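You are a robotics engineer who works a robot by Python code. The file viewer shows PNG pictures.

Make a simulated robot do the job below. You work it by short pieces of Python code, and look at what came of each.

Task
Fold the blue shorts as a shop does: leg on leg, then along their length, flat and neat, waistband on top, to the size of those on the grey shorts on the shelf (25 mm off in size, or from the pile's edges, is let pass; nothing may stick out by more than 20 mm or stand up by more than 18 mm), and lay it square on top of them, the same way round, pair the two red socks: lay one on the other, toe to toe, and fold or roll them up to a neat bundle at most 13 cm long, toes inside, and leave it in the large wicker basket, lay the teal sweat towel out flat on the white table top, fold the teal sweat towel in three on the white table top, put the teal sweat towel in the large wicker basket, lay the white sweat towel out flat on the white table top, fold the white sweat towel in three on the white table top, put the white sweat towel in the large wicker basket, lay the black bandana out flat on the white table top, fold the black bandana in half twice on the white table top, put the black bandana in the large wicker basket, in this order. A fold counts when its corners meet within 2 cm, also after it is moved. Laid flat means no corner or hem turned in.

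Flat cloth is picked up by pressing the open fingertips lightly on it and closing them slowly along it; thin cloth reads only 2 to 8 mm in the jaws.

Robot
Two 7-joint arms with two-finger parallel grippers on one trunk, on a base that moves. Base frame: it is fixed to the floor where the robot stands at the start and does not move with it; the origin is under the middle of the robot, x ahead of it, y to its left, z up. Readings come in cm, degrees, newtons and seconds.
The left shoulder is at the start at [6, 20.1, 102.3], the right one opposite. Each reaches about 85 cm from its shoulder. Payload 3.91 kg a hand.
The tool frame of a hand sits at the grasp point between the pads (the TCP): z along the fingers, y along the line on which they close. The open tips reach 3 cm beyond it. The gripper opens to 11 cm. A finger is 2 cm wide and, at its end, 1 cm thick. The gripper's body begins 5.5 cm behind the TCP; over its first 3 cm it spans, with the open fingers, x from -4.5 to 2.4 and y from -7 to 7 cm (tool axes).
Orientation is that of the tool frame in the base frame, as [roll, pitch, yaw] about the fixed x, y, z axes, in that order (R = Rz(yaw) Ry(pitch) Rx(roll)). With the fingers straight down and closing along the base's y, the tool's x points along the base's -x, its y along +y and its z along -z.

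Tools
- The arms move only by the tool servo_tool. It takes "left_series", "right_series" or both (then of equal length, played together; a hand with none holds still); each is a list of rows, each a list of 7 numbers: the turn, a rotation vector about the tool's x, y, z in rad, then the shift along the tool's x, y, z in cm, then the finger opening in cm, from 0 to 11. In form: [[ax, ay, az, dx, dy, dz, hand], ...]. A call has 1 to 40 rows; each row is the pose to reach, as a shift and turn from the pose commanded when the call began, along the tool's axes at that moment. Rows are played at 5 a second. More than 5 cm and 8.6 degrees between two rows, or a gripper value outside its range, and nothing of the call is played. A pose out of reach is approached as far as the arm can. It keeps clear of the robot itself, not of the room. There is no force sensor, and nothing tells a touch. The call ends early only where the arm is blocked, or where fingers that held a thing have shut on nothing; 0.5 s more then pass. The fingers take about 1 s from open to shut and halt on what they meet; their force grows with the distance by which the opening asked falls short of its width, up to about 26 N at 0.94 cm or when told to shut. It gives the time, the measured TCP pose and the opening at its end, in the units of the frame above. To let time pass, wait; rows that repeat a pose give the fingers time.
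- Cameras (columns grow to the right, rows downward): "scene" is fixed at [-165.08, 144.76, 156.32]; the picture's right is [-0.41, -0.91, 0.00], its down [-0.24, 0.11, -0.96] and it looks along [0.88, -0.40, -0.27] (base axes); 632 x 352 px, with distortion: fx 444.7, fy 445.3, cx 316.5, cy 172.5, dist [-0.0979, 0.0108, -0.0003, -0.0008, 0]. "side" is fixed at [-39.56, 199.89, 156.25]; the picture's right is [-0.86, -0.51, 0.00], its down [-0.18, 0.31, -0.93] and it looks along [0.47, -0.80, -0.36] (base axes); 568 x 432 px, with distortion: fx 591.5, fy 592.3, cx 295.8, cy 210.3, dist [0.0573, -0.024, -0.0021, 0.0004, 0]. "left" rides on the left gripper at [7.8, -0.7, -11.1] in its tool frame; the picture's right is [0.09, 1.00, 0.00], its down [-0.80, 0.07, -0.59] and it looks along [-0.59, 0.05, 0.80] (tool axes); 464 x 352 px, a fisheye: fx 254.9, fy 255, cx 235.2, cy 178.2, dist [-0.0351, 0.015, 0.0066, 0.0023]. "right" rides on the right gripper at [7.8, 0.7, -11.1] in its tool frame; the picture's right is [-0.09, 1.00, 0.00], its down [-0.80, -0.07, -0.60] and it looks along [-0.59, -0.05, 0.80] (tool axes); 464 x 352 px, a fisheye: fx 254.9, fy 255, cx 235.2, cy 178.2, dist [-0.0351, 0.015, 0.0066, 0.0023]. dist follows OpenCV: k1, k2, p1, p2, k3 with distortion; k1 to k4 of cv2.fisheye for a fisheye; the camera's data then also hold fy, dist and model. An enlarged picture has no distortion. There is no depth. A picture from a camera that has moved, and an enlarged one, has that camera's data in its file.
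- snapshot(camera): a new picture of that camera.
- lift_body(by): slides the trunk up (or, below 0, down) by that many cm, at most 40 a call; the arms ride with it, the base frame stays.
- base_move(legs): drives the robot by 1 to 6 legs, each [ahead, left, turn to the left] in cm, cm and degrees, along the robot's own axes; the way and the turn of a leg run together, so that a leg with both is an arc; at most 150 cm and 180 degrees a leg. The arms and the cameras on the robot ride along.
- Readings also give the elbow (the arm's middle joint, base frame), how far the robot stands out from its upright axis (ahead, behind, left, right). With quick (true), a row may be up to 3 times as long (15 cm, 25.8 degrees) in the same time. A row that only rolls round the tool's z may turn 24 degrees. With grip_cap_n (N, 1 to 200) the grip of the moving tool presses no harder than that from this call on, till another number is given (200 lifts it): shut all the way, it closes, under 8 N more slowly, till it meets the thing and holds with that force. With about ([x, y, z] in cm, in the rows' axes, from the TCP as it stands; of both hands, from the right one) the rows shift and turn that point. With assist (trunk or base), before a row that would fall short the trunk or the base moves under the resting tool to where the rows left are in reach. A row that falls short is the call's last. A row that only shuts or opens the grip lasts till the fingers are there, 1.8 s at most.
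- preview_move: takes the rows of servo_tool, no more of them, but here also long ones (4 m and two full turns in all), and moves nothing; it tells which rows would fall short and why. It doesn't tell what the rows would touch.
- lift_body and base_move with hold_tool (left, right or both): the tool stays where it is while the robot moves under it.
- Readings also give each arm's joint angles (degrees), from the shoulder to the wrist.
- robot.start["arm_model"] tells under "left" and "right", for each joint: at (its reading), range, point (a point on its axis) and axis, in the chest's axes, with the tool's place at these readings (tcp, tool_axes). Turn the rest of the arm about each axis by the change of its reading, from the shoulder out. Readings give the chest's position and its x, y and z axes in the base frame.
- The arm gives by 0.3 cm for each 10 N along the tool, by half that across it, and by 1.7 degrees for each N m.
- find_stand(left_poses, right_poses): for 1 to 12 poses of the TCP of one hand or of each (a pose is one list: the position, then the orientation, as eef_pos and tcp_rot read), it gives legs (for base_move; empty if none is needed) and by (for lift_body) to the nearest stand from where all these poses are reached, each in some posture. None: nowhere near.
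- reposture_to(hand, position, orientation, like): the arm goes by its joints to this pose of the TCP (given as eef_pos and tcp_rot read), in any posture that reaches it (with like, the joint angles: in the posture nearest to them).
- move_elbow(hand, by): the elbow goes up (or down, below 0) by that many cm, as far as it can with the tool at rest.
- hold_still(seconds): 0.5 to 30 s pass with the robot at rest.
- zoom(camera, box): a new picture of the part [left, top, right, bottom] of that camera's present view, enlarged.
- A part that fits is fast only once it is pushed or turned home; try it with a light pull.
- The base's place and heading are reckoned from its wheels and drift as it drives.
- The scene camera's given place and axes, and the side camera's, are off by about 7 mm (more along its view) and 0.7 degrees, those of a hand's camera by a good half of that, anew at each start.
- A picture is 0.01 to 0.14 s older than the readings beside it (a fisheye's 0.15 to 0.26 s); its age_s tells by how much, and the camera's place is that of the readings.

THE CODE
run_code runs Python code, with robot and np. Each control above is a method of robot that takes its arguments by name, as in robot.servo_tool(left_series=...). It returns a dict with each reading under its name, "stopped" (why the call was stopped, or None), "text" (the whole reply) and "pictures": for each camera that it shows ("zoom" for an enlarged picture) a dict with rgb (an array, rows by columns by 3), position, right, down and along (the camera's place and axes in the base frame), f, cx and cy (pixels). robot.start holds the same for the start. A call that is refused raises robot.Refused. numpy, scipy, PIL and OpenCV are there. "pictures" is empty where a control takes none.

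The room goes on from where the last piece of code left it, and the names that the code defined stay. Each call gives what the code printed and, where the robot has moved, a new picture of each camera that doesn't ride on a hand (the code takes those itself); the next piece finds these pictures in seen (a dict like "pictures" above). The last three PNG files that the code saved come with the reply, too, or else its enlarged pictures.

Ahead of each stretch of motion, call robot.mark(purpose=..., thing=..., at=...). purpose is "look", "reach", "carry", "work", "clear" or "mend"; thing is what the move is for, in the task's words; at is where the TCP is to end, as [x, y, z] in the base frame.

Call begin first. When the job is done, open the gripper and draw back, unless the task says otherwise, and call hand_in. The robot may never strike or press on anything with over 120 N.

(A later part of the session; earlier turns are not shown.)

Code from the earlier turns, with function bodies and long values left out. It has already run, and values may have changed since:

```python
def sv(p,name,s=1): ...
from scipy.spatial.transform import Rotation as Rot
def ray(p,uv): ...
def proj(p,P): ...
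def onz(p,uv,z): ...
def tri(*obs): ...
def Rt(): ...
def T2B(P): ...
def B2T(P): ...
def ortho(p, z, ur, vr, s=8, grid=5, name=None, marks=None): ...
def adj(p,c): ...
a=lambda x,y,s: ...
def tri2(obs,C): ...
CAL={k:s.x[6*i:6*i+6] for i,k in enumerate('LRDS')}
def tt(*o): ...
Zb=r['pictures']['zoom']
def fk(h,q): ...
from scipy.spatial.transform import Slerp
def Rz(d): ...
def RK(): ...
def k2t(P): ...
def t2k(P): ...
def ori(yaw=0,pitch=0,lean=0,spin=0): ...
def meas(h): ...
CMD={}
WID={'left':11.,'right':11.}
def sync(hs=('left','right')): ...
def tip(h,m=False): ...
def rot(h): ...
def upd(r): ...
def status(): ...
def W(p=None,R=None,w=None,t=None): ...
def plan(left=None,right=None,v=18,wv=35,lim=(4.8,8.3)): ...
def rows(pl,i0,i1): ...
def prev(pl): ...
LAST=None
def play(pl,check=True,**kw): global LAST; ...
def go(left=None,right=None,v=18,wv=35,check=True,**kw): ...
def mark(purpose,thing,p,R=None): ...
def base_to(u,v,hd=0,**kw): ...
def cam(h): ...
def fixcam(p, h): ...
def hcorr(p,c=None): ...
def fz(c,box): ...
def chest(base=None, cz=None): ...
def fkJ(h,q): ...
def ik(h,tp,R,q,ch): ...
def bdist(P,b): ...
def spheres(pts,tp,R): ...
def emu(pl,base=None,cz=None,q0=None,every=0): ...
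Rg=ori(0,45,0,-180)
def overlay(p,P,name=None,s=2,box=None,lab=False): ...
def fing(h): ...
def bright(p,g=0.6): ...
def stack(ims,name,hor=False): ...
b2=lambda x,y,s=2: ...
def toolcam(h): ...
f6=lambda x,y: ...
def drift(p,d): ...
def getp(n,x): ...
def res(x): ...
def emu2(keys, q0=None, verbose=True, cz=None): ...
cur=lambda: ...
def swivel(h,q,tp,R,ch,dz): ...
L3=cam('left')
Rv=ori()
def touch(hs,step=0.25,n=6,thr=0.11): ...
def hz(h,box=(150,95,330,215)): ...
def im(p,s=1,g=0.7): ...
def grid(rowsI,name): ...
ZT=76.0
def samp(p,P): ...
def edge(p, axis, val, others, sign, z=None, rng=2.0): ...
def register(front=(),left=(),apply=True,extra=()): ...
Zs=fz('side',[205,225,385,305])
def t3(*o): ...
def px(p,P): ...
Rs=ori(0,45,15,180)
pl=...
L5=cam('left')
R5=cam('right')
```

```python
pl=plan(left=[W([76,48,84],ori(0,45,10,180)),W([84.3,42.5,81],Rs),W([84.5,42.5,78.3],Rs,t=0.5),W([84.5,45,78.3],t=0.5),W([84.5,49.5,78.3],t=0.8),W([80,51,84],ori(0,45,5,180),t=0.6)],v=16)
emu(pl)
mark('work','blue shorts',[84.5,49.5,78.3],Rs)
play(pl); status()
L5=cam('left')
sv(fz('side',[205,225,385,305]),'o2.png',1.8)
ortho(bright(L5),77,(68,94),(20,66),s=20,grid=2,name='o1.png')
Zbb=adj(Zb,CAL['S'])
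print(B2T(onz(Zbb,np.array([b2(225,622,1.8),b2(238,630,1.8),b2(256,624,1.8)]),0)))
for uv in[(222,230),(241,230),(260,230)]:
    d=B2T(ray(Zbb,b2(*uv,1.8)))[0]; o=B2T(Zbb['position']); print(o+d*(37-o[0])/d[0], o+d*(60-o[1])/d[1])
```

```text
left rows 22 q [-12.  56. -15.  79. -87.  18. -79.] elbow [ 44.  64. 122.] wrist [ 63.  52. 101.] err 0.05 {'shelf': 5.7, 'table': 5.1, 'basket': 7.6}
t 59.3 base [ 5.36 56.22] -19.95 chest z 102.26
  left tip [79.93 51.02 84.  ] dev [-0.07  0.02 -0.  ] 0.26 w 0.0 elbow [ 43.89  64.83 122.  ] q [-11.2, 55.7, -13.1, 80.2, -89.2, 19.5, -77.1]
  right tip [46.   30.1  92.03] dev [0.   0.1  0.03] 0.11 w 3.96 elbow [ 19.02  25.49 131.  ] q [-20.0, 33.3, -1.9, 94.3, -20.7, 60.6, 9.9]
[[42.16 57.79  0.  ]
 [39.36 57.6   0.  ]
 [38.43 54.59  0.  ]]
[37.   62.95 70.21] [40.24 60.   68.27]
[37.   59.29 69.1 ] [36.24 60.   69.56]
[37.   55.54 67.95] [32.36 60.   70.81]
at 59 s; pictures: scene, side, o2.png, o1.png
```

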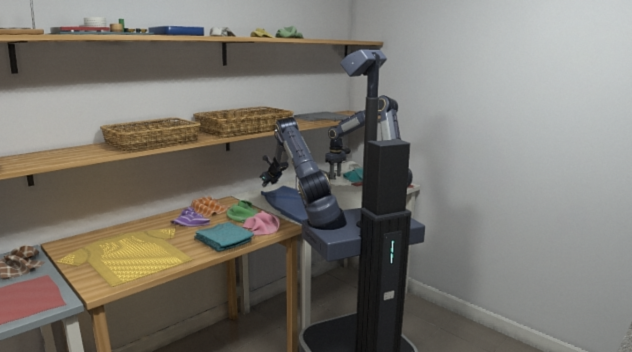

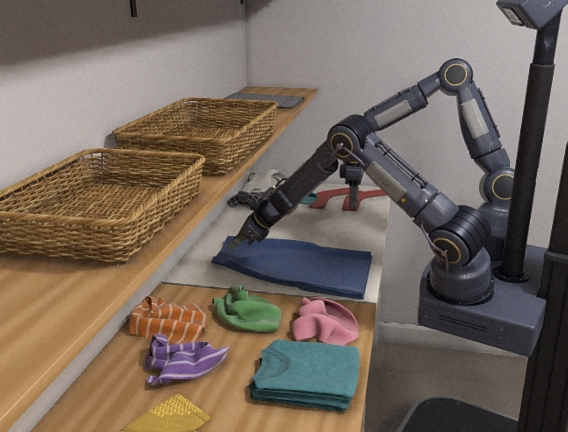

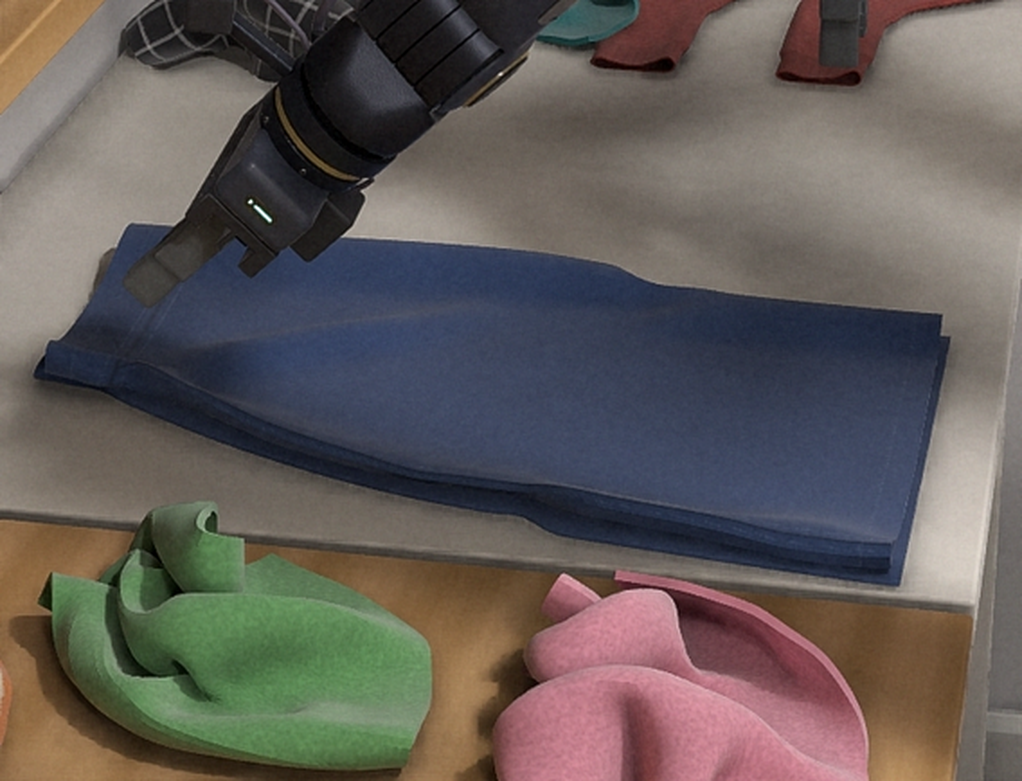

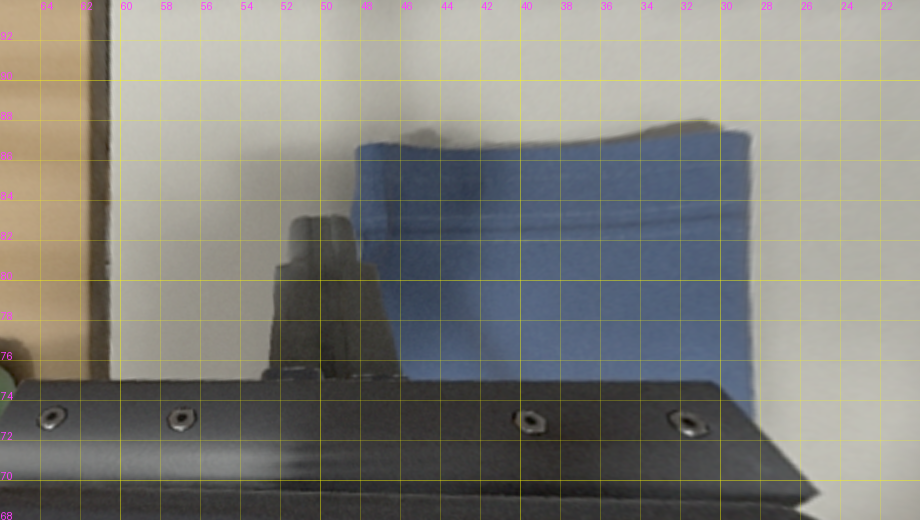

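```python
GL=ori(-55,40,0,180); GRa=ori(55,40,0,0); GRb=ori(55,40,0,180)
def rax(v,deg): v=np.array(v,float); return Rot.from_rotvec(v/np.linalg.norm(v)*np.radians(deg)).as_matrix()
def endpose(G,side,deg):
    # ideal flat pose after the flip, tilted up by deg about the hand's own x axis
    c=np.array([np.cos(np.radians(35)),side*np.sin(np.radians(35)),0]); d=np.cross([0,0,1],c)
    Gi=rax([0,1,0],180)@rax(d,90)@G
    f=Gi[:,2]; return rax(np.cross(f,[0,0,-1]),deg)@Gi
for G,sd in((GL,1),(GRa,-1),(GRb,-1)):
    E=endpose(G,sd,45); print(E.T, np.degrees(Rot.from_matrix(E@G.T).magnitude()))
b1=[8.5,38,0]
for GR in(GRa,GRb):
    EL=endpose(GL,1,45); ER=endpose(GR,-1,45)
    mid=lambda A,B,f:Slerp([0,1],Rot.from_matrix([A,B]))(f).as_matrix()
    ks=[(b1,dict(left=([80.4,58.6,84],ori(20,45,5,180)),right=([55.6,27.4,92],ori(20)))),
        (b1,dict(left=([80,50,83],ori(-20,42,0,180)),right=([68,30,86],mid(ori(20),GR,.5)))),
        (b1,dict(left=([85.5,46,77],GL),right=([85.5,31.5,77],GR))),
        (b1,dict(left=([78,46,87],mid(GL,EL,.15)),right=([78,31.5,87],mid(GR,ER,.15)))),
        (b1,dict(left=([58,46,98],mid(GL,EL,.5)),right=([58,31.5,98],mid(GR,ER,.5)))),
        (b1,dict(left=([35,46,79],EL),right=([35,31.5,79],ER)))]
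    emu2(ks); print()
```

```text
[[-0.97 -0.26 -0.  ]
 [-0.18  0.68 -0.71]
 [ 0.18 -0.68 -0.71]] 105.51744641533342
[[ 0.97 -0.26  0.  ]
 [-0.18 -0.68 -0.71]
 [ 0.18  0.68 -0.71]] 105.51744641533342
[[-0.97  0.26  0.  ]
 [ 0.18  0.68  0.71]
 [ 0.18  0.68 -0.71]] 105.51744641533342
  [8.5, 38, 0] aa 13.8 err 0.0 {'shelf': 1.3, 'basket': 7.8} [ 43.  69. 117.] [ 39.  12. 125.] [  10.   58.   20.   77.  -70.   17. -148.] [ -5.  47.   7.  83. -20.  39. -16.]
  [8.5, 38, 0] aa 13.6 err 19.7 {'shelf': 1.6, 'table': 5.2} [46. 66. 95.] [ 48.  12. 104.] [  17.   98.   95.   30.  -89.   61. -172.] [  8.  84.  30.  29. -17.  47. -60.]
  [8.5, 38, 0] aa 15.3 err 19.0 {'shelf': 1.7, 'table': 6.4, 'basket': 6.1} [43. 74. 96.] [ 43.   5. 115.] [  31.   90.   94.   64.  -90.   67. -172.] [ 15.  62.  33.  64. -19.  38. -65.]
  [8.5, 38, 0] aa 17.7 err 20.4 {'shelf': 1.1, 'basket': 3.8} [38. 81. 94.] [ 28.  -3. 125.] [  46.   91.  115.  108.  -90.   87. -172.] [ 39.  33.  58. 108. -18.  31. -90.]
  [8.5, 38, 0] aa 17.5 err 32.9 {'table': 5.1} [ 29.  85. 117.] [ 34.  -2. 121.] [  54.   47.   36.  149. -164.    9. -172.] [  31.   43.   16.  149.  -49.  -20. -138.]

  [8.5, 38, 0] aa 15.0 err 0.0 {'shelf': -2.6, 'basket': 7.8} [ 43.  69. 117.] [ 42.  14. 122.] [  10.   58.   20.   77.  -70.   17. -148.] [-7. 54. -6. 67. 11. 61. 49.]
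  [8.5, 38, 0] aa 15.6 err 19.7 {'shelf': -0.2, 'table': 5.6} [46. 66. 95.] [ 48.  17. 107.] [  17.   98.   95.   30.  -89.   61. -172.] [ -2.  83. -12.  29.  33.  49. 106.]
  [8.5, 38, 0] aa 15.0 err 19.0 {'shelf': 1.0, 'table': 6.8, 'basket': 6.1} [43. 74. 96.] [ 43.  13. 120.] [  31.   90.   94.   64.  -90.   67. -172.] [-4. 58. -6. 64. 32. 40. 85.]
  [8.5, 38, 0] aa 15.0 err 20.4 {'shelf': 0.7, 'basket': 3.8} [38. 81. 94.] [ 27.   6. 132.] [  46.   91.  115.  108.  -90.   87. -172.] [  3.  21.  10. 108.  29.  33.  50.]
  [8.5, 38, 0] aa 17.9 err 32.9 {'table': 5.1} [ 29.  85. 117.] [ 30. -10. 113.] [  54.   47.   36.  149. -164.    9. -172.] [ 55.  54.  42. 149.  28. -14. -41.]
at 59 s; pictures: none, as the robot has not moved
```

```python
GL=ori(-55,40,0,0); GR=GRa
EL=endpose(GL,1,45); ER=endpose(GR,-1,45)
b2_=[-4,38,0]
ks=[(b1,dict(left=([80.4,58.6,84],ori(20,45,5,180)),right=([55.6,27.4,92],ori(20)))),
    (b1,dict(left=([72,50,86],ori(0,42,0,-110)),right=([60,29,86],ori(35,22,0,0)))),
    (b1,dict(left=([74,47,85],ori(-35,40,0,-40)),right=([70,31,83],ori(50,38,0,0)))),
    (b1,dict(left=([83,46,81],GL),right=([83,31.5,81],GR))),
    (b1,dict(left=([85.5,46,77],GL),right=([85.5,31.5,77],GR))),
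    (b1,dict(left=([78,46,84],mid(GL,EL,.1)),right=([78,31.5,84],mid(GR,ER,.1)))),
    (b1,dict(left=([66,46,92],mid(GL,EL,.25)),right=([66,31.5,92],mid(GR,ER,.25)))),
    (b1,dict(left=([60,46,96],mid(GL,EL,.4)),right=([60,31.5,96],mid(GR,ER,.4)))),
    (b2_,dict(left=([48,46,96],mid(GL,EL,.4)),right=([48,31.5,96],mid(GR,ER,.4)))),
    (b2_,dict(left=([35,46,79],EL),right=([35,31.5,79],ER)))]
_=emu2(ks)
```

```text
[8.5, 38, 0] aa 11.9 err 0.0 {'shelf': 5.6, 'basket': 7.7} [ 38.  59. 127.] [ 34.  12. 129.] [ -19.   46.  -11.   98. -100.   16.   -9.] [-10.  36.   1. 106. -27.  25.  -4.]
  [8.5, 38, 0] aa 12.9 err 0.0 {'shelf': 5.7, 'basket': 7.9} [ 40.  71. 120.] [ 40.   5. 119.] [ 13.  52.  25.  87. -49.  17. -39.] [ 14.  52.  25.  89. -26.  19. -34.]
  [8.5, 38, 0] aa 13.4 err 0.0 {'shelf': 4.7, 'basket': 7.3} [ 46.  69. 107.] [ 46.   8. 108.] [ 16.  77.  42.  45. -33.  45. -50.] [ 12.  76.  35.  45. -25.  43. -52.]
  [8.5, 38, 0] aa 13.7 err 0.0 {'shelf': 6.1, 'table': 5.2} [ 47.  66. 102.] [ 48.  12. 103.] [ 12.  86.  43.  30. -32.  50. -57.] [  9.  85.  36.  29. -25.  48. -58.]
  [8.5, 38, 0] aa 13.8 err 0.0 {'shelf': 4.2, 'table': 6.0, 'basket': 7.3} [ 43.  73. 111.] [ 44.   4. 112.] [ 22.  67.  43.  65. -35.  38. -54.] [ 17.  65.  37.  65. -27.  36. -57.]
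  [8.5, 38, 0] aa 15.5 err 0.0 {'shelf': 2.9, 'basket': 5.4} [ 35.  79. 119.] [ 36.  -1. 121.] [ 33.  47.  52.  95. -35.  32. -59.] [ 27.  45.  45.  95. -28.  29. -62.]
  [8.5, 38, 0] aa 18.1 err 0.0 {'shelf': 5.2, 'basket': 6.5} [ 30.  81. 121.] [ 31.  -3. 123.] [ 44.  41.  64. 106. -34.  33. -70.] [ 37.  37.  57. 106. -28.  30. -74.]
  [-4, 38, 0] aa 19.9 err 0.0 {'shelf': 7.7} [ 18.  81. 121.] [ 19.  -3. 123.] [ 43.  41.  64. 105. -35.  34. -71.] [ 37.  38.  56. 105. -28.  30. -74.]
  [-4, 38, 0] aa 16.9 err 0.0 {'table': 6.0} [ 18.  87. 109.] [ 20.  -9. 113.] [  57.   61.   56.  126.  -70.   22. -121.] [  49.   56.   48.  126.  -65.   14. -121.]
at 59 s; pictures: none, as the robot has not moved
```

```python
def play(pl,check=True,**kw):
    global LAST
    N=len(next(iter(pl.values()))[0]); i0=0
    while i0<N:
        i1=min(N,i0+40)
        for h,(pk,Rk,ww) in pl.items():
            ang=np.degrees(Rot.from_matrix(CMD[h][1].T@Rk[i0:i1]).magnitude()); bad=np.where(ang>168)[0]
            if len(bad): i1=i0+bad[0]
        rw=rows(pl,i0,i1)
        if check:
            t=robot.preview_move(**rw)['text']
            if 'every row is in reach' not in t: print('PREVIEW:',t); raise RuntimeError('preview')
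        r=robot.servo_tool(**rw,**kw); upd(r); LAST=r
        for h,(pk,Rk,ww) in pl.items(): CMD[h]=(pk[i1-1],Rk[i1-1]); WID[h]=float(ww[i1-1])
        if r.get('stopped'):
            print(r['text']); sync(pl.keys()); raise RuntimeError('stopped')
        i0=i1
    return r
mark('reach','blue shorts',[85.5,46,77],GL)
base_to(8.3,38,0); status()
R6=cam('right'); L6=cam('left')
print(edge(R6,0,35.9,[5,10,20,30,40,50],1).T); print(edge(L6,1,60.7,[80,85,90,94],-1).T)
sv(R6,'r.png',1.5); sv(L6,'l.png',1.5)
```

```text
t 61.2 base [ 8.2  37.86] 0.75 chest z 102.26
  left tip [79.85 59.9  83.98] dev [0. 0. 0.] 0.0 w 0.0 elbow [ 41.18  60.07 122.  ] q [-11.0, 55.7, -12.9, 80.0, -88.8, 19.7, -77.7]
  right tip [55.56 28.25 92.03] dev [0. 0. 0.] 0.0 w 3.96 elbow [ 31.97  14.34 131.  ] q [-20.0, 33.3, -1.9, 94.3, -20.7, 60.5, 9.9]
[[50.  ]
 [34.75]
 [ 1.61]]
[[80.   85.   90.   94.  ]
 [61.75 61.85 61.9  61.95]
 [20.21 18.63 23.24 19.43]]
at 61 s; pictures: scene, side, r.png, l.png
```

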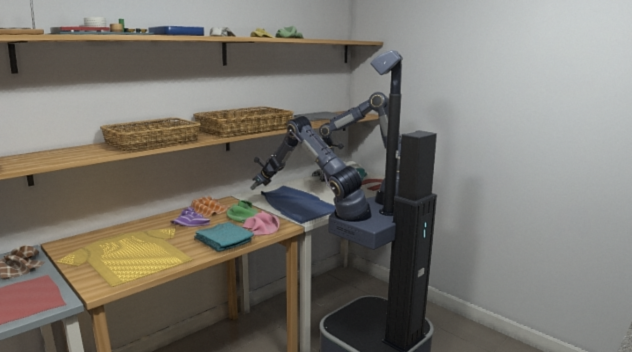

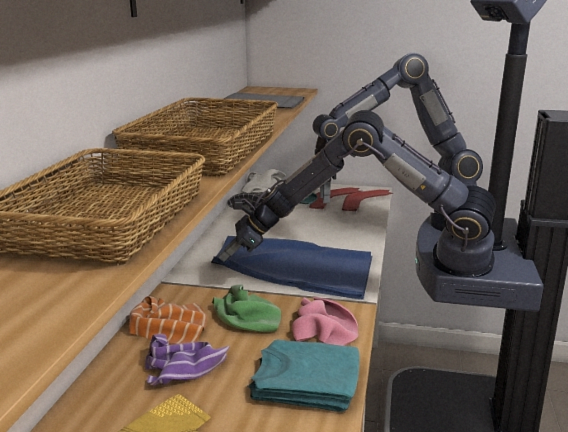

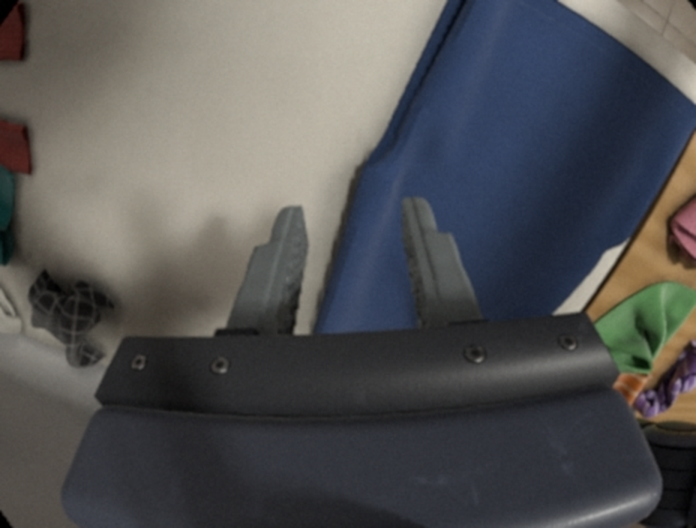

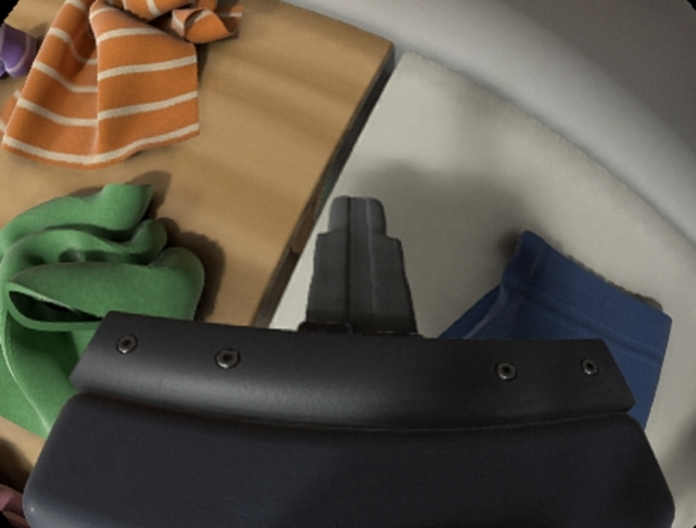

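```python
c=B2T(onz(L6,b2(402,51,1.5),ZT))[0]; print(c, B2T(onz(drift(hcorr(L3),np.zeros(3)),[(235,0)],ZT)))
eb=edge(L5,0,97.2,[40,45,50,55],-1,rng=1.2); print(eb.T); eb=edge(L6,0,97.2,[40,45,50,55,59],-1,rng=1.5); print(eb.T)
er=edge(R6,1,61.2,[58,62,66],-1); print(er.T); ef=edge(R6,0,35.9,[44,47,50,53],1,rng=1.0); print(ef.T)
stack([ortho(bright(L6),ZT,(74,100),(24,70),s=18,grid=2),ortho(bright(R6),ZT,(33,60),(24,70),s=18,grid=2)],'o1.png')
```

```text
[96.67 62.11 76.  ] [[95.99  8.06 76.  ]]
[[40.   45.   50.   55.  ]
 [97.1  97.3  97.35 97.35]
 [ 1.16  1.22  1.8   1.71]]
[[40.   45.   50.   55.   59.  ]
 [97.3  97.3  97.25 97.1  97.1 ]
 [ 1.28  1.76  1.57  0.94  1.88]]
[[58.   62.   66.  ]
 [61.2  61.2  61.25]
 [ 9.89 10.25  9.44]]
[[50.   53.  ]
 [35.65 36.4 ]
 [ 0.9   0.54]]
at 61 s; pictures: o1.png
```

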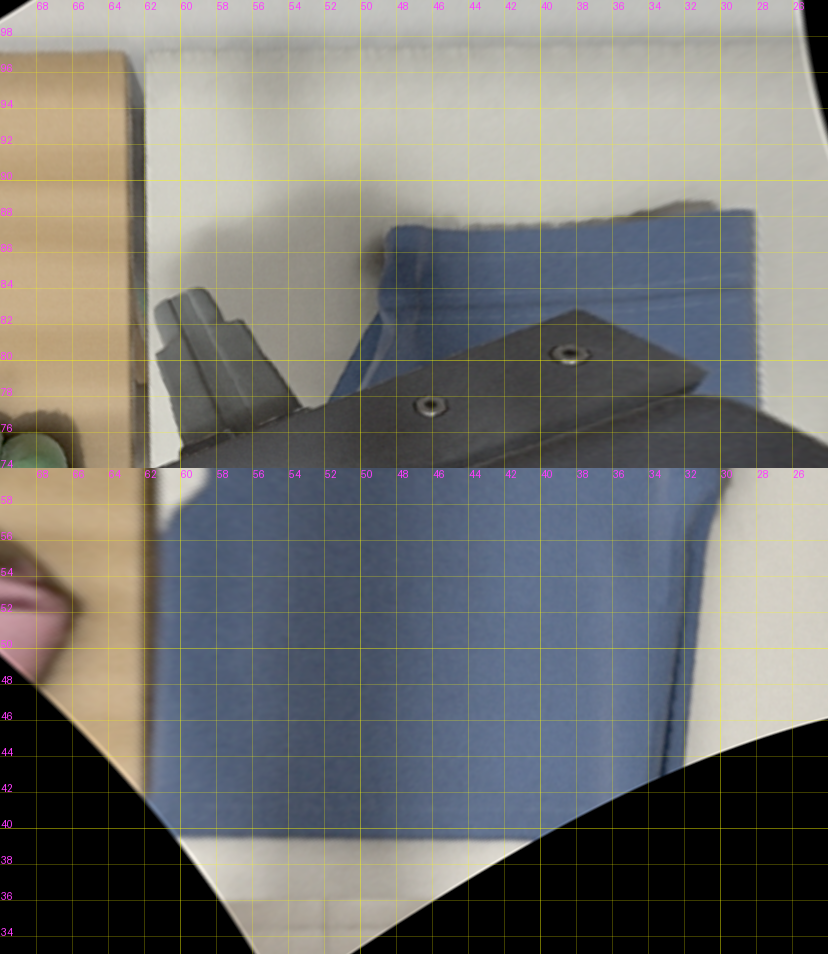

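```python
register([],[edge(L6,1,61.5,[80,85,90,94],-1),er],extra=[([1,0,-50],0.05),([1,0,-52],-0.1)])
pl=plan(left=[W([72,50,86],ori(0,42,0,-110),2),W([75,47,84.5],ori(-35,40,0,-40),4.5),W([83.5,46,81],GL,4.5)],
        right=[W([60,29,86],ori(35,22,0,0),4.5),W([70,31,83],ori(50,38,0,0)),W([83.5,31.5,81],GR)],v=20,wv=40)
emu(pl); play(pl); status()
L7=cam('left'); R7=cam('right')
stack([im(L7,1.5),im(R7,1.5)],'o1.png',hor=True)
sv(fz('side',[195,205,335,295]),'o2.png',1.6)
stack([ortho(bright(L7),76.6,(74,94),(20,58),s=22,grid=2),ortho(bright(R7),76.6,(74,94),(20,58),s=22,grid=2)],'o3.png')
```

```text
delta [-1.24  0.96] -1.37 res [ 0.08  0.06 -0.01 -0.05  0.05 -0.04 -0.09 -0.1   0.1   0.02]
left rows 19 q [ 14.  78.  42.  41. -33.  47. -51.] elbow [ 46.  69. 106.] wrist [75. 58. 99.] err 0.02 {'shelf': 4.7, 'table': 9.2, 'wall': 10.4, 'basket': 7.3}
right rows 19 q [ 11.  78.  35.  40. -25.  46. -54.] elbow [ 46.  10. 107.] wrist [75. 19. 99.] err 0.04 {'shelf': 5.4, 'table': 9.2, 'wall': 10.4, 'basket': 10.9}
arm-arm 11.6
t 65.5 base [ 7.85 38.6 ] -0.61 chest z 102.26
  left tip [83.5  46.05 81.02] dev [0.   0.05 0.02] 0.13 w 4.39 elbow [ 45.98  68.74 106.5 ] q [14.5, 77.2, 41.6, 42.3, -32.7, 46.4, -50.5]
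  right tip [83.47 31.47 81.03] dev [-0.03 -0.03  0.03] 0.3 w 4.56 elbow [ 45.85   9.78 107.4 ] q [10.7, 76.8, 34.3, 40.6, -24.0, 45.9, -53.6]
at 66 s; pictures: scene, side, o1.png, o2.png, o3.png
```

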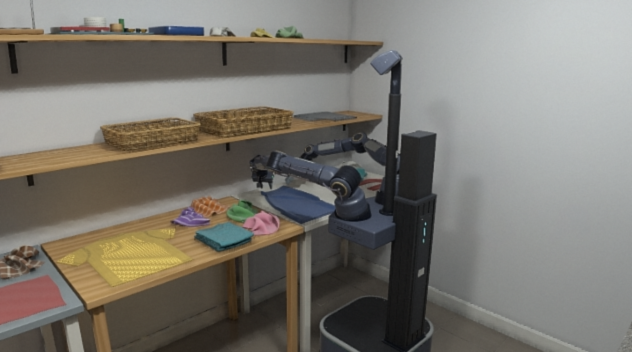

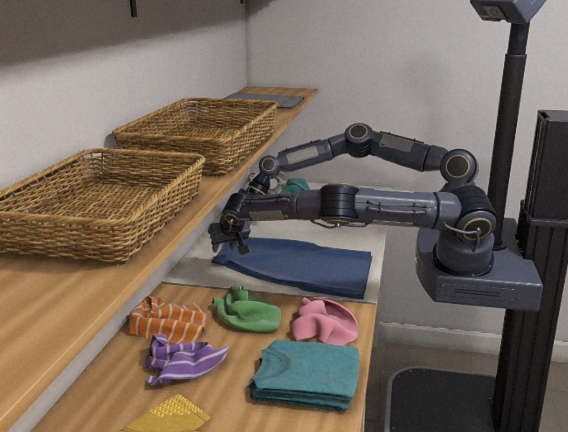

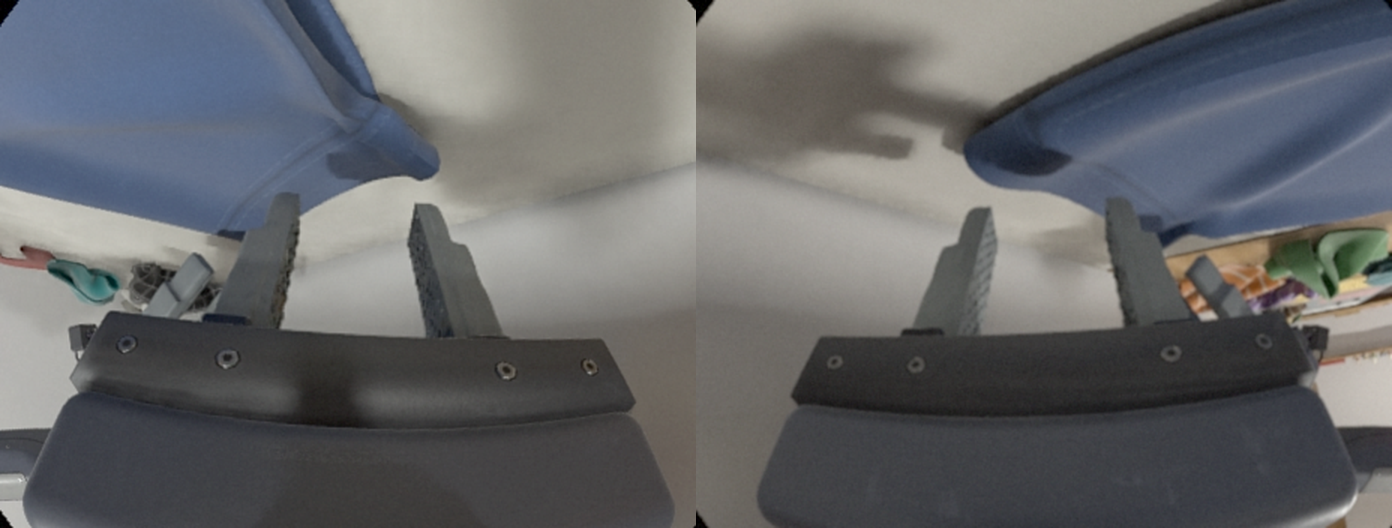

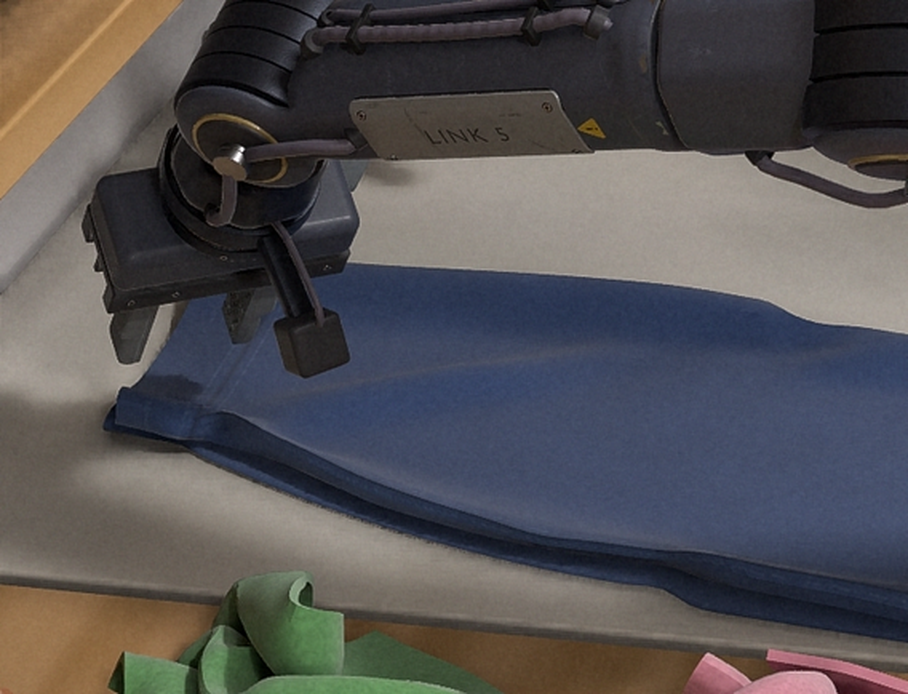

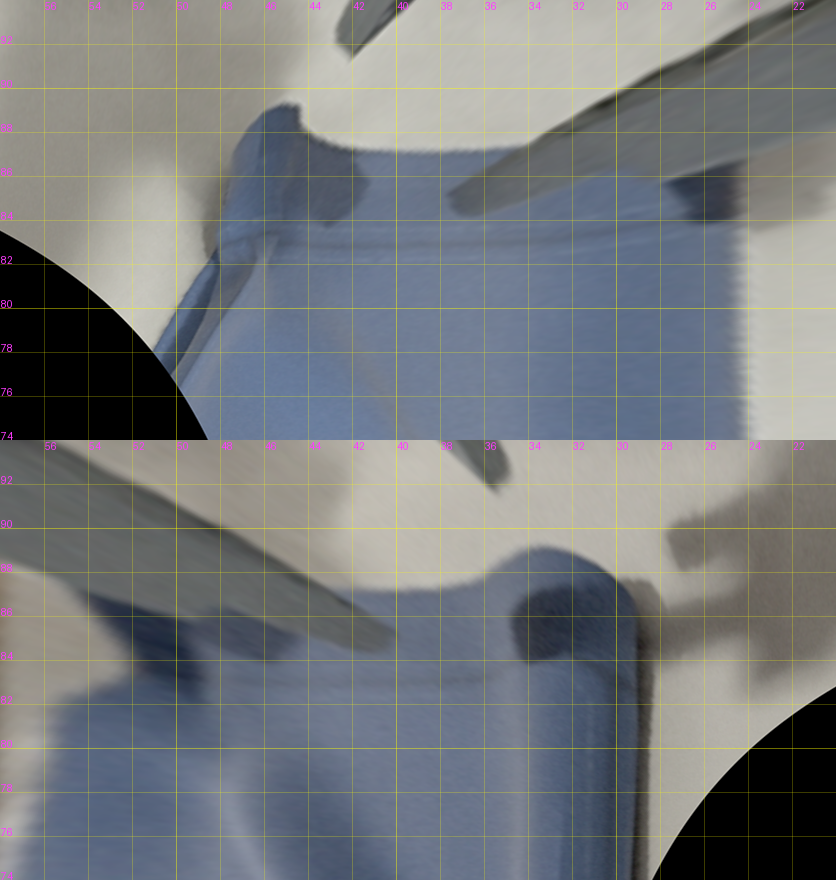

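```python
def cornerpose(side,ang,pitch,tilt):
    G=ori(-side*(90-ang),pitch,0,0); c=np.array([np.cos(np.radians(ang)),side*np.sin(np.radians(ang)),0])
    return rax(np.cross([0,0,1],c),tilt)@G,c
GL,cL=cornerpose(1,42,43,6); GR,cR=cornerpose(-1,42,43,6)
print(GL.T)
pl=plan(left=[W([86.4,45.0,79.5],GL,5),W([86.45,45,77.2],t=0.6)],right=[W([86.4,32.2,79.5],GR,5),W([86.45,32.2,77.2],t=0.6)],v=8,wv=20)
emu(pl); play(pl); status()
touch(['left','right'],step=0.2,n=4,thr=0.1)
stack([im(hz('left',(130,70,350,220)),1.1),im(hz('right',(130,70,350,220)),1.1)],'o1.png',hor=True)
```

```text
[[-0.54  0.5  -0.68]
 [ 0.74  0.67 -0.1 ]
 [ 0.4  -0.56 -0.73]]
left rows 8 q [ 11.  88.  44.  26. -29.  49. -51.] elbow [ 47.  65. 101.] wrist [77. 58. 94.] err 0.03 {'shelf': 6.5, 'table': 4.5, 'wall': 8.1, 'basket': 9.4}
right rows 8 q [  8.  88.  37.  23. -21.  49. -53.] elbow [ 47.  13. 102.] wrist [77. 19. 94.] err 0.04 {'shelf': 6.2, 'table': 4.5, 'wall': 8.1}
arm-arm 12.1
t 68.2 base [ 7.85 38.6 ] -0.61 chest z 102.26
  left tip [86.49 45.   77.2 ] dev [ 0.04 -0.    0.  ] 0.21 w 4.9 elbow [ 47.15  65.16 101.5 ] q [11.2, 87.3, 43.4, 26.8, -28.9, 47.8, -50.5]
  right tip [86.43 32.14 77.31] dev [-0.02 -0.06  0.11] 0.22 w 4.96 elbow [ 46.97  12.89 102.1 ] q [8.5, 87.3, 36.4, 24.8, -20.2, 48.1, -53.2]
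left cmd z 77.0 dev [0.07 0.02 0.06]
right cmd z 77.0 dev [ 0.01 -0.05  0.09]
left cmd z 76.8 dev [0.08 0.03 0.19]
right cmd z 76.8 dev [ 0.02 -0.05  0.19]
right cmd z 76.6 dev [ 0.02 -0.06  0.35]
at 70 s; pictures: scene, side, o1.png
```

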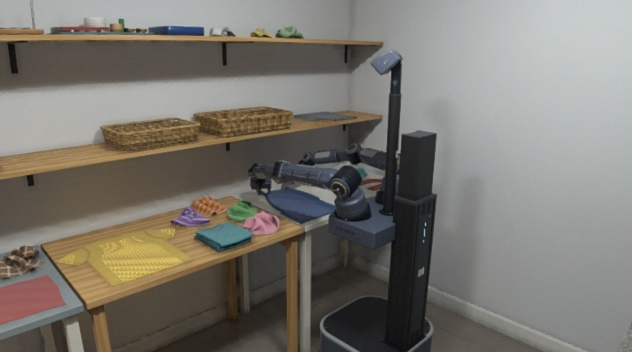

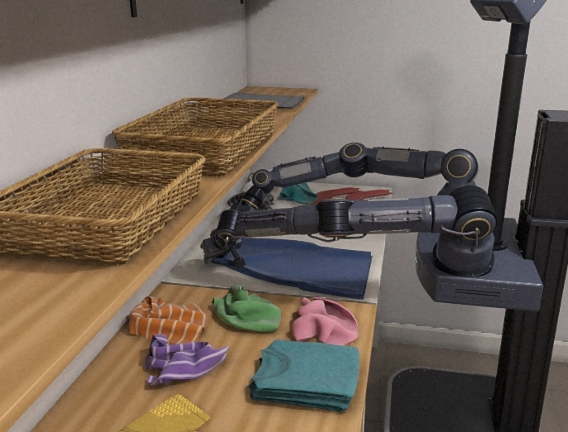

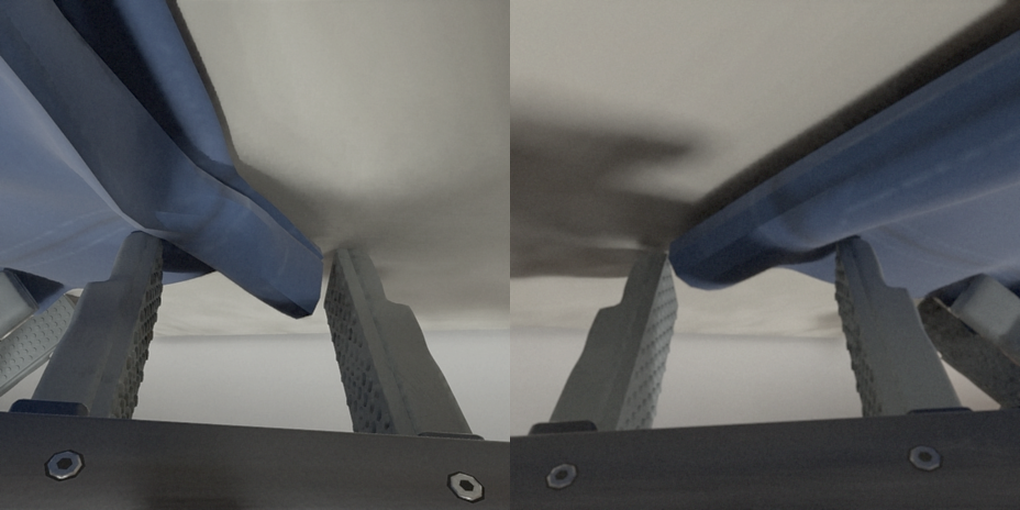

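```python
GL2,_=cornerpose(1,42,43,13); GR2,_=cornerpose(-1,42,43,13)
pl=plan(left=[W(np.r_[(tip('left')-0.3*cL)[:2],76.72],mid(GL,GL2,.3),4,t=0.4),W(np.r_[(tip('left')-1.9*cL)[:2],76.8],GL2,0,t=1.6),W(t=0.2)],
        right=[W(np.r_[(tip('right')-0.3*cR)[:2],76.7],mid(GR,GR2,.3),4,t=0.4),W(np.r_[(tip('right')-1.9*cR)[:2],76.8],GR2,0,t=1.6),W(t=0.2)])
emu(pl)
mark('work','blue shorts',tip('left')-1.9*cL,GL2)
play(pl); status()
stack([im(hz('left',(130,50,350,220)),1.1),im(hz('right',(130,50,350,220)),1.1)],'o1.png',hor=True)
```

```text
left rows 13 q [ 11.  89.  45.  23. -26.  53. -50.] elbow [ 47.  64. 100.] wrist [77. 58. 94.] err 0.01 {'shelf': 10.9, 'table': 4.0, 'wall': 8.1, 'basket': 13.8}
right rows 13 q [  8.  90.  38.  20. -18.  54. -52.] elbow [ 47.  14. 101.] wrist [77. 19. 94.] err 0.02 {'shelf': 10.9, 'table': 4.0, 'wall': 8.1}
arm-arm 11.0
t 72.2 base [ 7.85 38.6 ] -0.61 chest z 102.26
  left tip [85.21 43.77 77.11] dev [0.17 0.04 0.31] 0.57 w 0.8 elbow [ 47.12  64.85 100.8 ] q [11.2, 88.6, 45.2, 25.0, -26.0, 52.1, -49.3]
  right tip [85.17 33.36 77.11] dev [ 0.13 -0.11  0.31] 0.45 w 0.28 elbow [ 47.06  13.39 101.1 ] q [8.2, 89.2, 38.2, 21.7, -17.5, 53.4, -51.7]
at 72 s; pictures: scene, side, o1.png
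```

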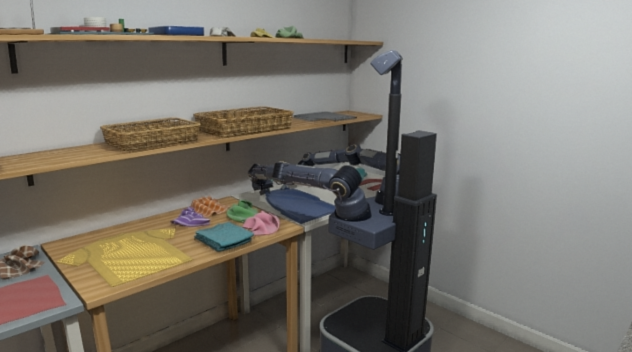

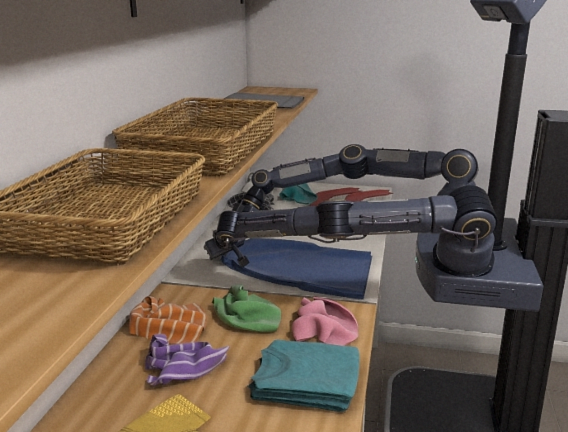

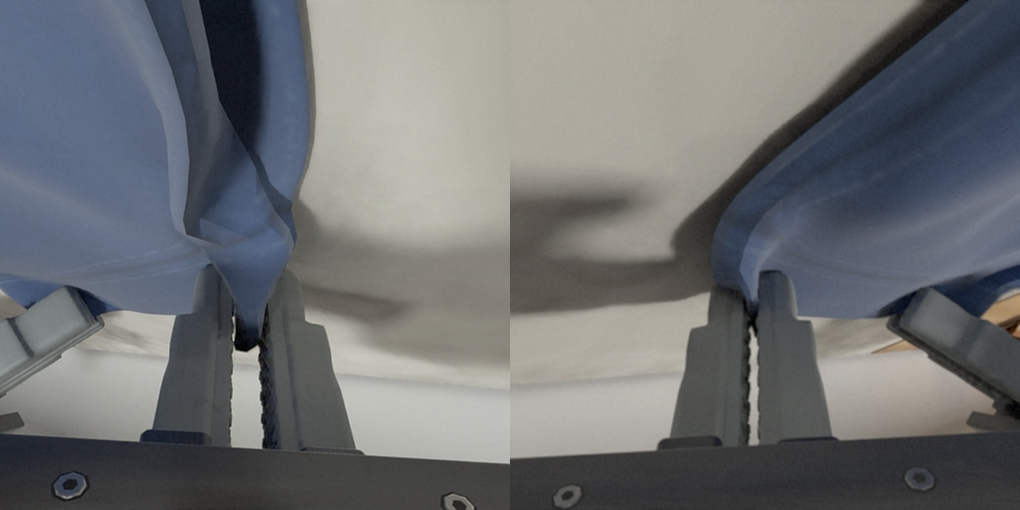

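```python
def endpose(G,c,deg):
    d=np.cross([0,0,1],c); Gi=rax([0,1,0],180)@rax(d,90)@G
    f=Gi[:,2]; return rax(np.cross(f,[0,0,-1]),deg)@Gi
EL=endpose(cornerpose(1,42,43,0)[0],cL,45); ER=endpose(cornerpose(-1,42,43,0)[0],cR,45)
print(EL.T)
pl=plan(left=[W([84.3,43.8,79.5],GL),W([80.5,43.8,83.5],mid(GL,EL,.08))],right=[W([84.3,33.4,79.5],GR),W([80.5,33.4,83.5],mid(GR,ER,.08))],v=10)
emu(pl)
mark('work','blue shorts',[35,43.8,79],EL)
play(pl); status()
stack([im(hz('left',(100,0,380,230)),1.1),im(hz('right',(100,0,380,230)),1.1)],'o1.png',hor=True)
sv(fz('side',[195,205,335,295]),'o2.png',1.6)
sv(fz('scene',[230,160,340,230]),'o3.png',1.6)
```

```text
[[ 1.    0.09  0.  ]
 [ 0.06 -0.7   0.71]
 [ 0.06 -0.7  -0.71]]
left rows 7 q [ 18.  72.  43.  57. -31.  38. -48.] elbow [ 45.  71. 109.] wrist [ 71.  58. 100.] err 0.04 {'shelf': 5.4, 'table': 4.6, 'wall': 9.0, 'basket': 8.3}
right rows 7 q [ 15.  71.  37.  55. -22.  37. -53.] elbow [ 45.   7. 110.] wrist [ 71.  20. 100.] err 0.04 {'shelf': 5.1, 'table': 4.6, 'wall': 9.0}
arm-arm 9.8
t 74.2 base [ 7.85 38.6 ] -0.61 chest z 102.22
  left tip [80.46 43.79 83.47] dev [-0.04 -0.01 -0.03] 0.24 w 0.7 elbow [ 44.5   71.8  108.51] q [18.9, 71.9, 44.6, 57.2, -33.2, 38.2, -47.3]
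  right tip [80.48 33.34 83.51] dev [-0.02 -0.06  0.01] 0.17 w 0.28 elbow [ 44.25   6.54 110.2 ] q [14.9, 70.2, 36.7, 56.3, -22.0, 36.5, -52.8]
at 74 s; pictures: scene, side, o1.png, o2.png, o3.png
```

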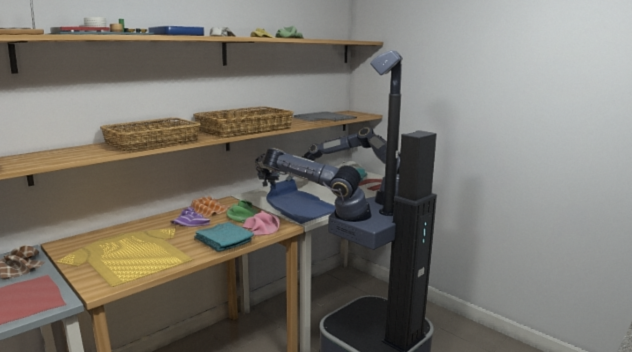

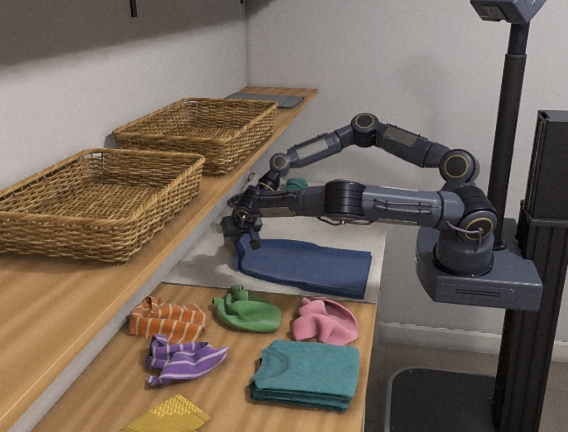

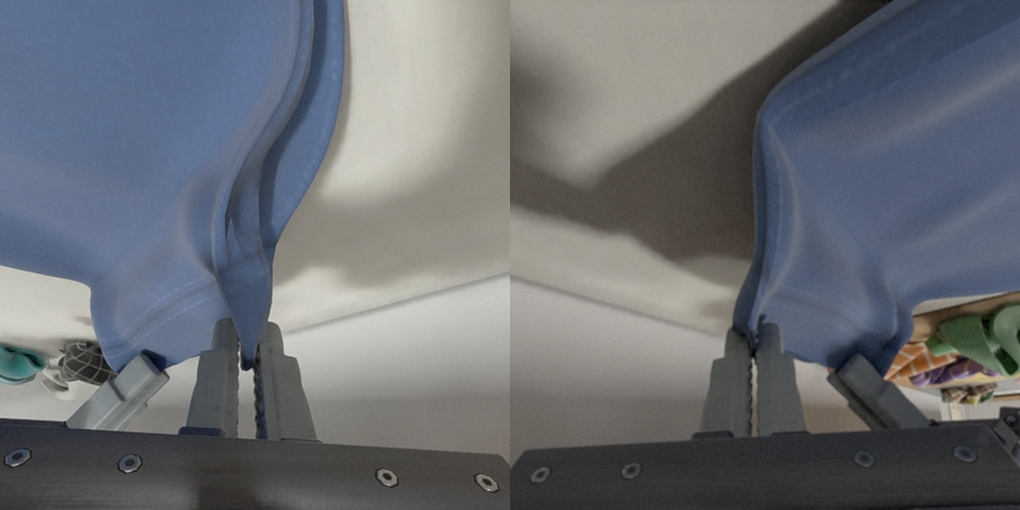

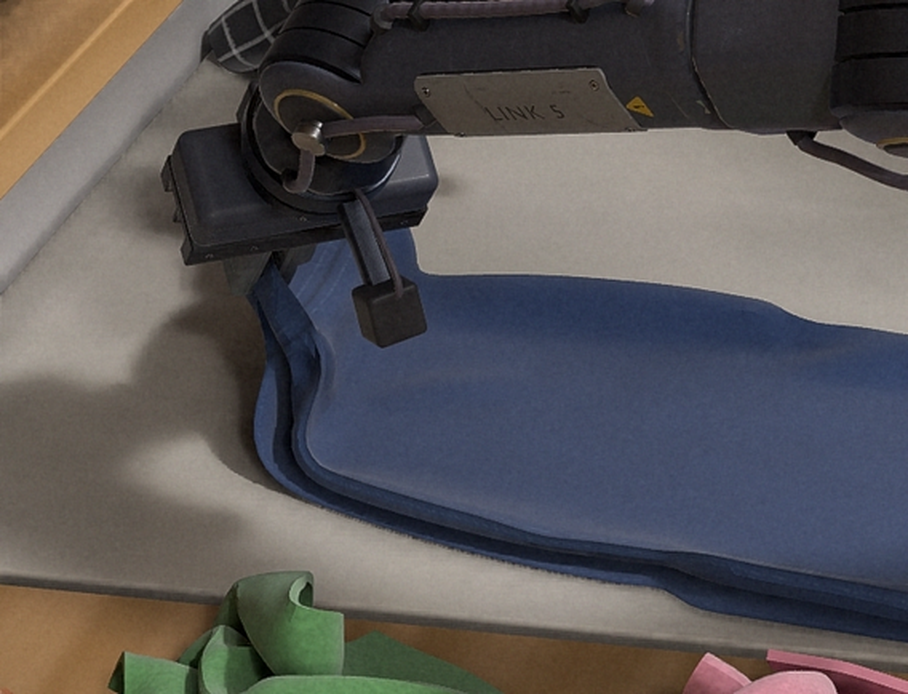

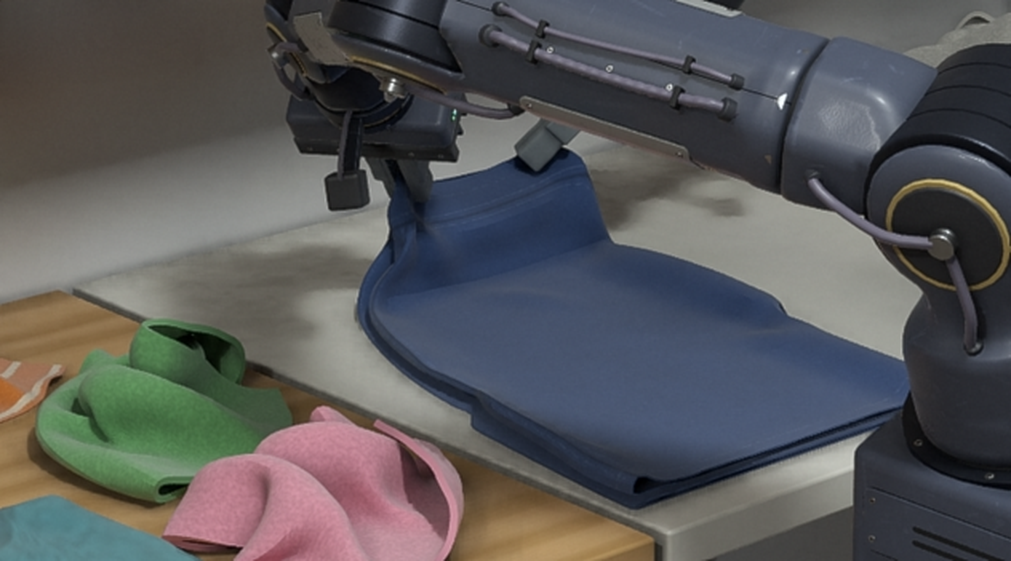

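```python
pl=plan(left=[W([67,43.9,91.5],mid(GL,EL,.25)),W([60,44,96],mid(GL,EL,.42))],right=[W([67,33.3,91.5],mid(GR,ER,.25)),W([60,33.2,96],mid(GR,ER,.42))],v=16)
emu(pl); play(pl)
base_to(-3,38.5,-0.6); status()
L8=cam('left'); R8=cam('right')
stack([im(L8,1.5),im(R8,1.5)],'o1.png',hor=True)
Zs=fz('side',[245,185,405,310]); sv(Zs,'o2.png',1.6)
```

```text
left rows 10 q [ 44.  47.  67. 104. -36.  33. -70.] elbow [ 32.  82. 118.] wrist [ 53.  60. 111.] err 0.03 {'shelf': 3.7, 'table': 10.8, 'wall': 14.6, 'basket': 6.2}
right rows 10 q [ 39.  43.  60. 104. -26.  31. -78.] elbow [ 32.  -4. 120.] wrist [ 53.  17. 111.] err 0.02 {'shelf': 3.7, 'table': 10.8, 'wall': 14.6, 'basket': 14.3}
arm-arm 11.3
t 79.0 base [-2.86 38.61] -0.31 chest z 102.33
  left tip [49.2  43.95 95.98] dev [0. 0. 0.] 0.0 w 0.5 elbow [ 20.99  82.24 118.5 ] q [43.7, 46.2, 66.5, 104.7, -35.4, 32.8, -70.6]
  right tip [49.25 33.14 96.05] dev [0. 0. 0.] 0.0 w 0.25 elbow [ 20.74  -4.29 120.3 ] q [39.8, 43.5, 61.3, 103.9, -27.3, 31.1, -77.1]
at 79 s; pictures: scene, side, o1.png, o2.png
```

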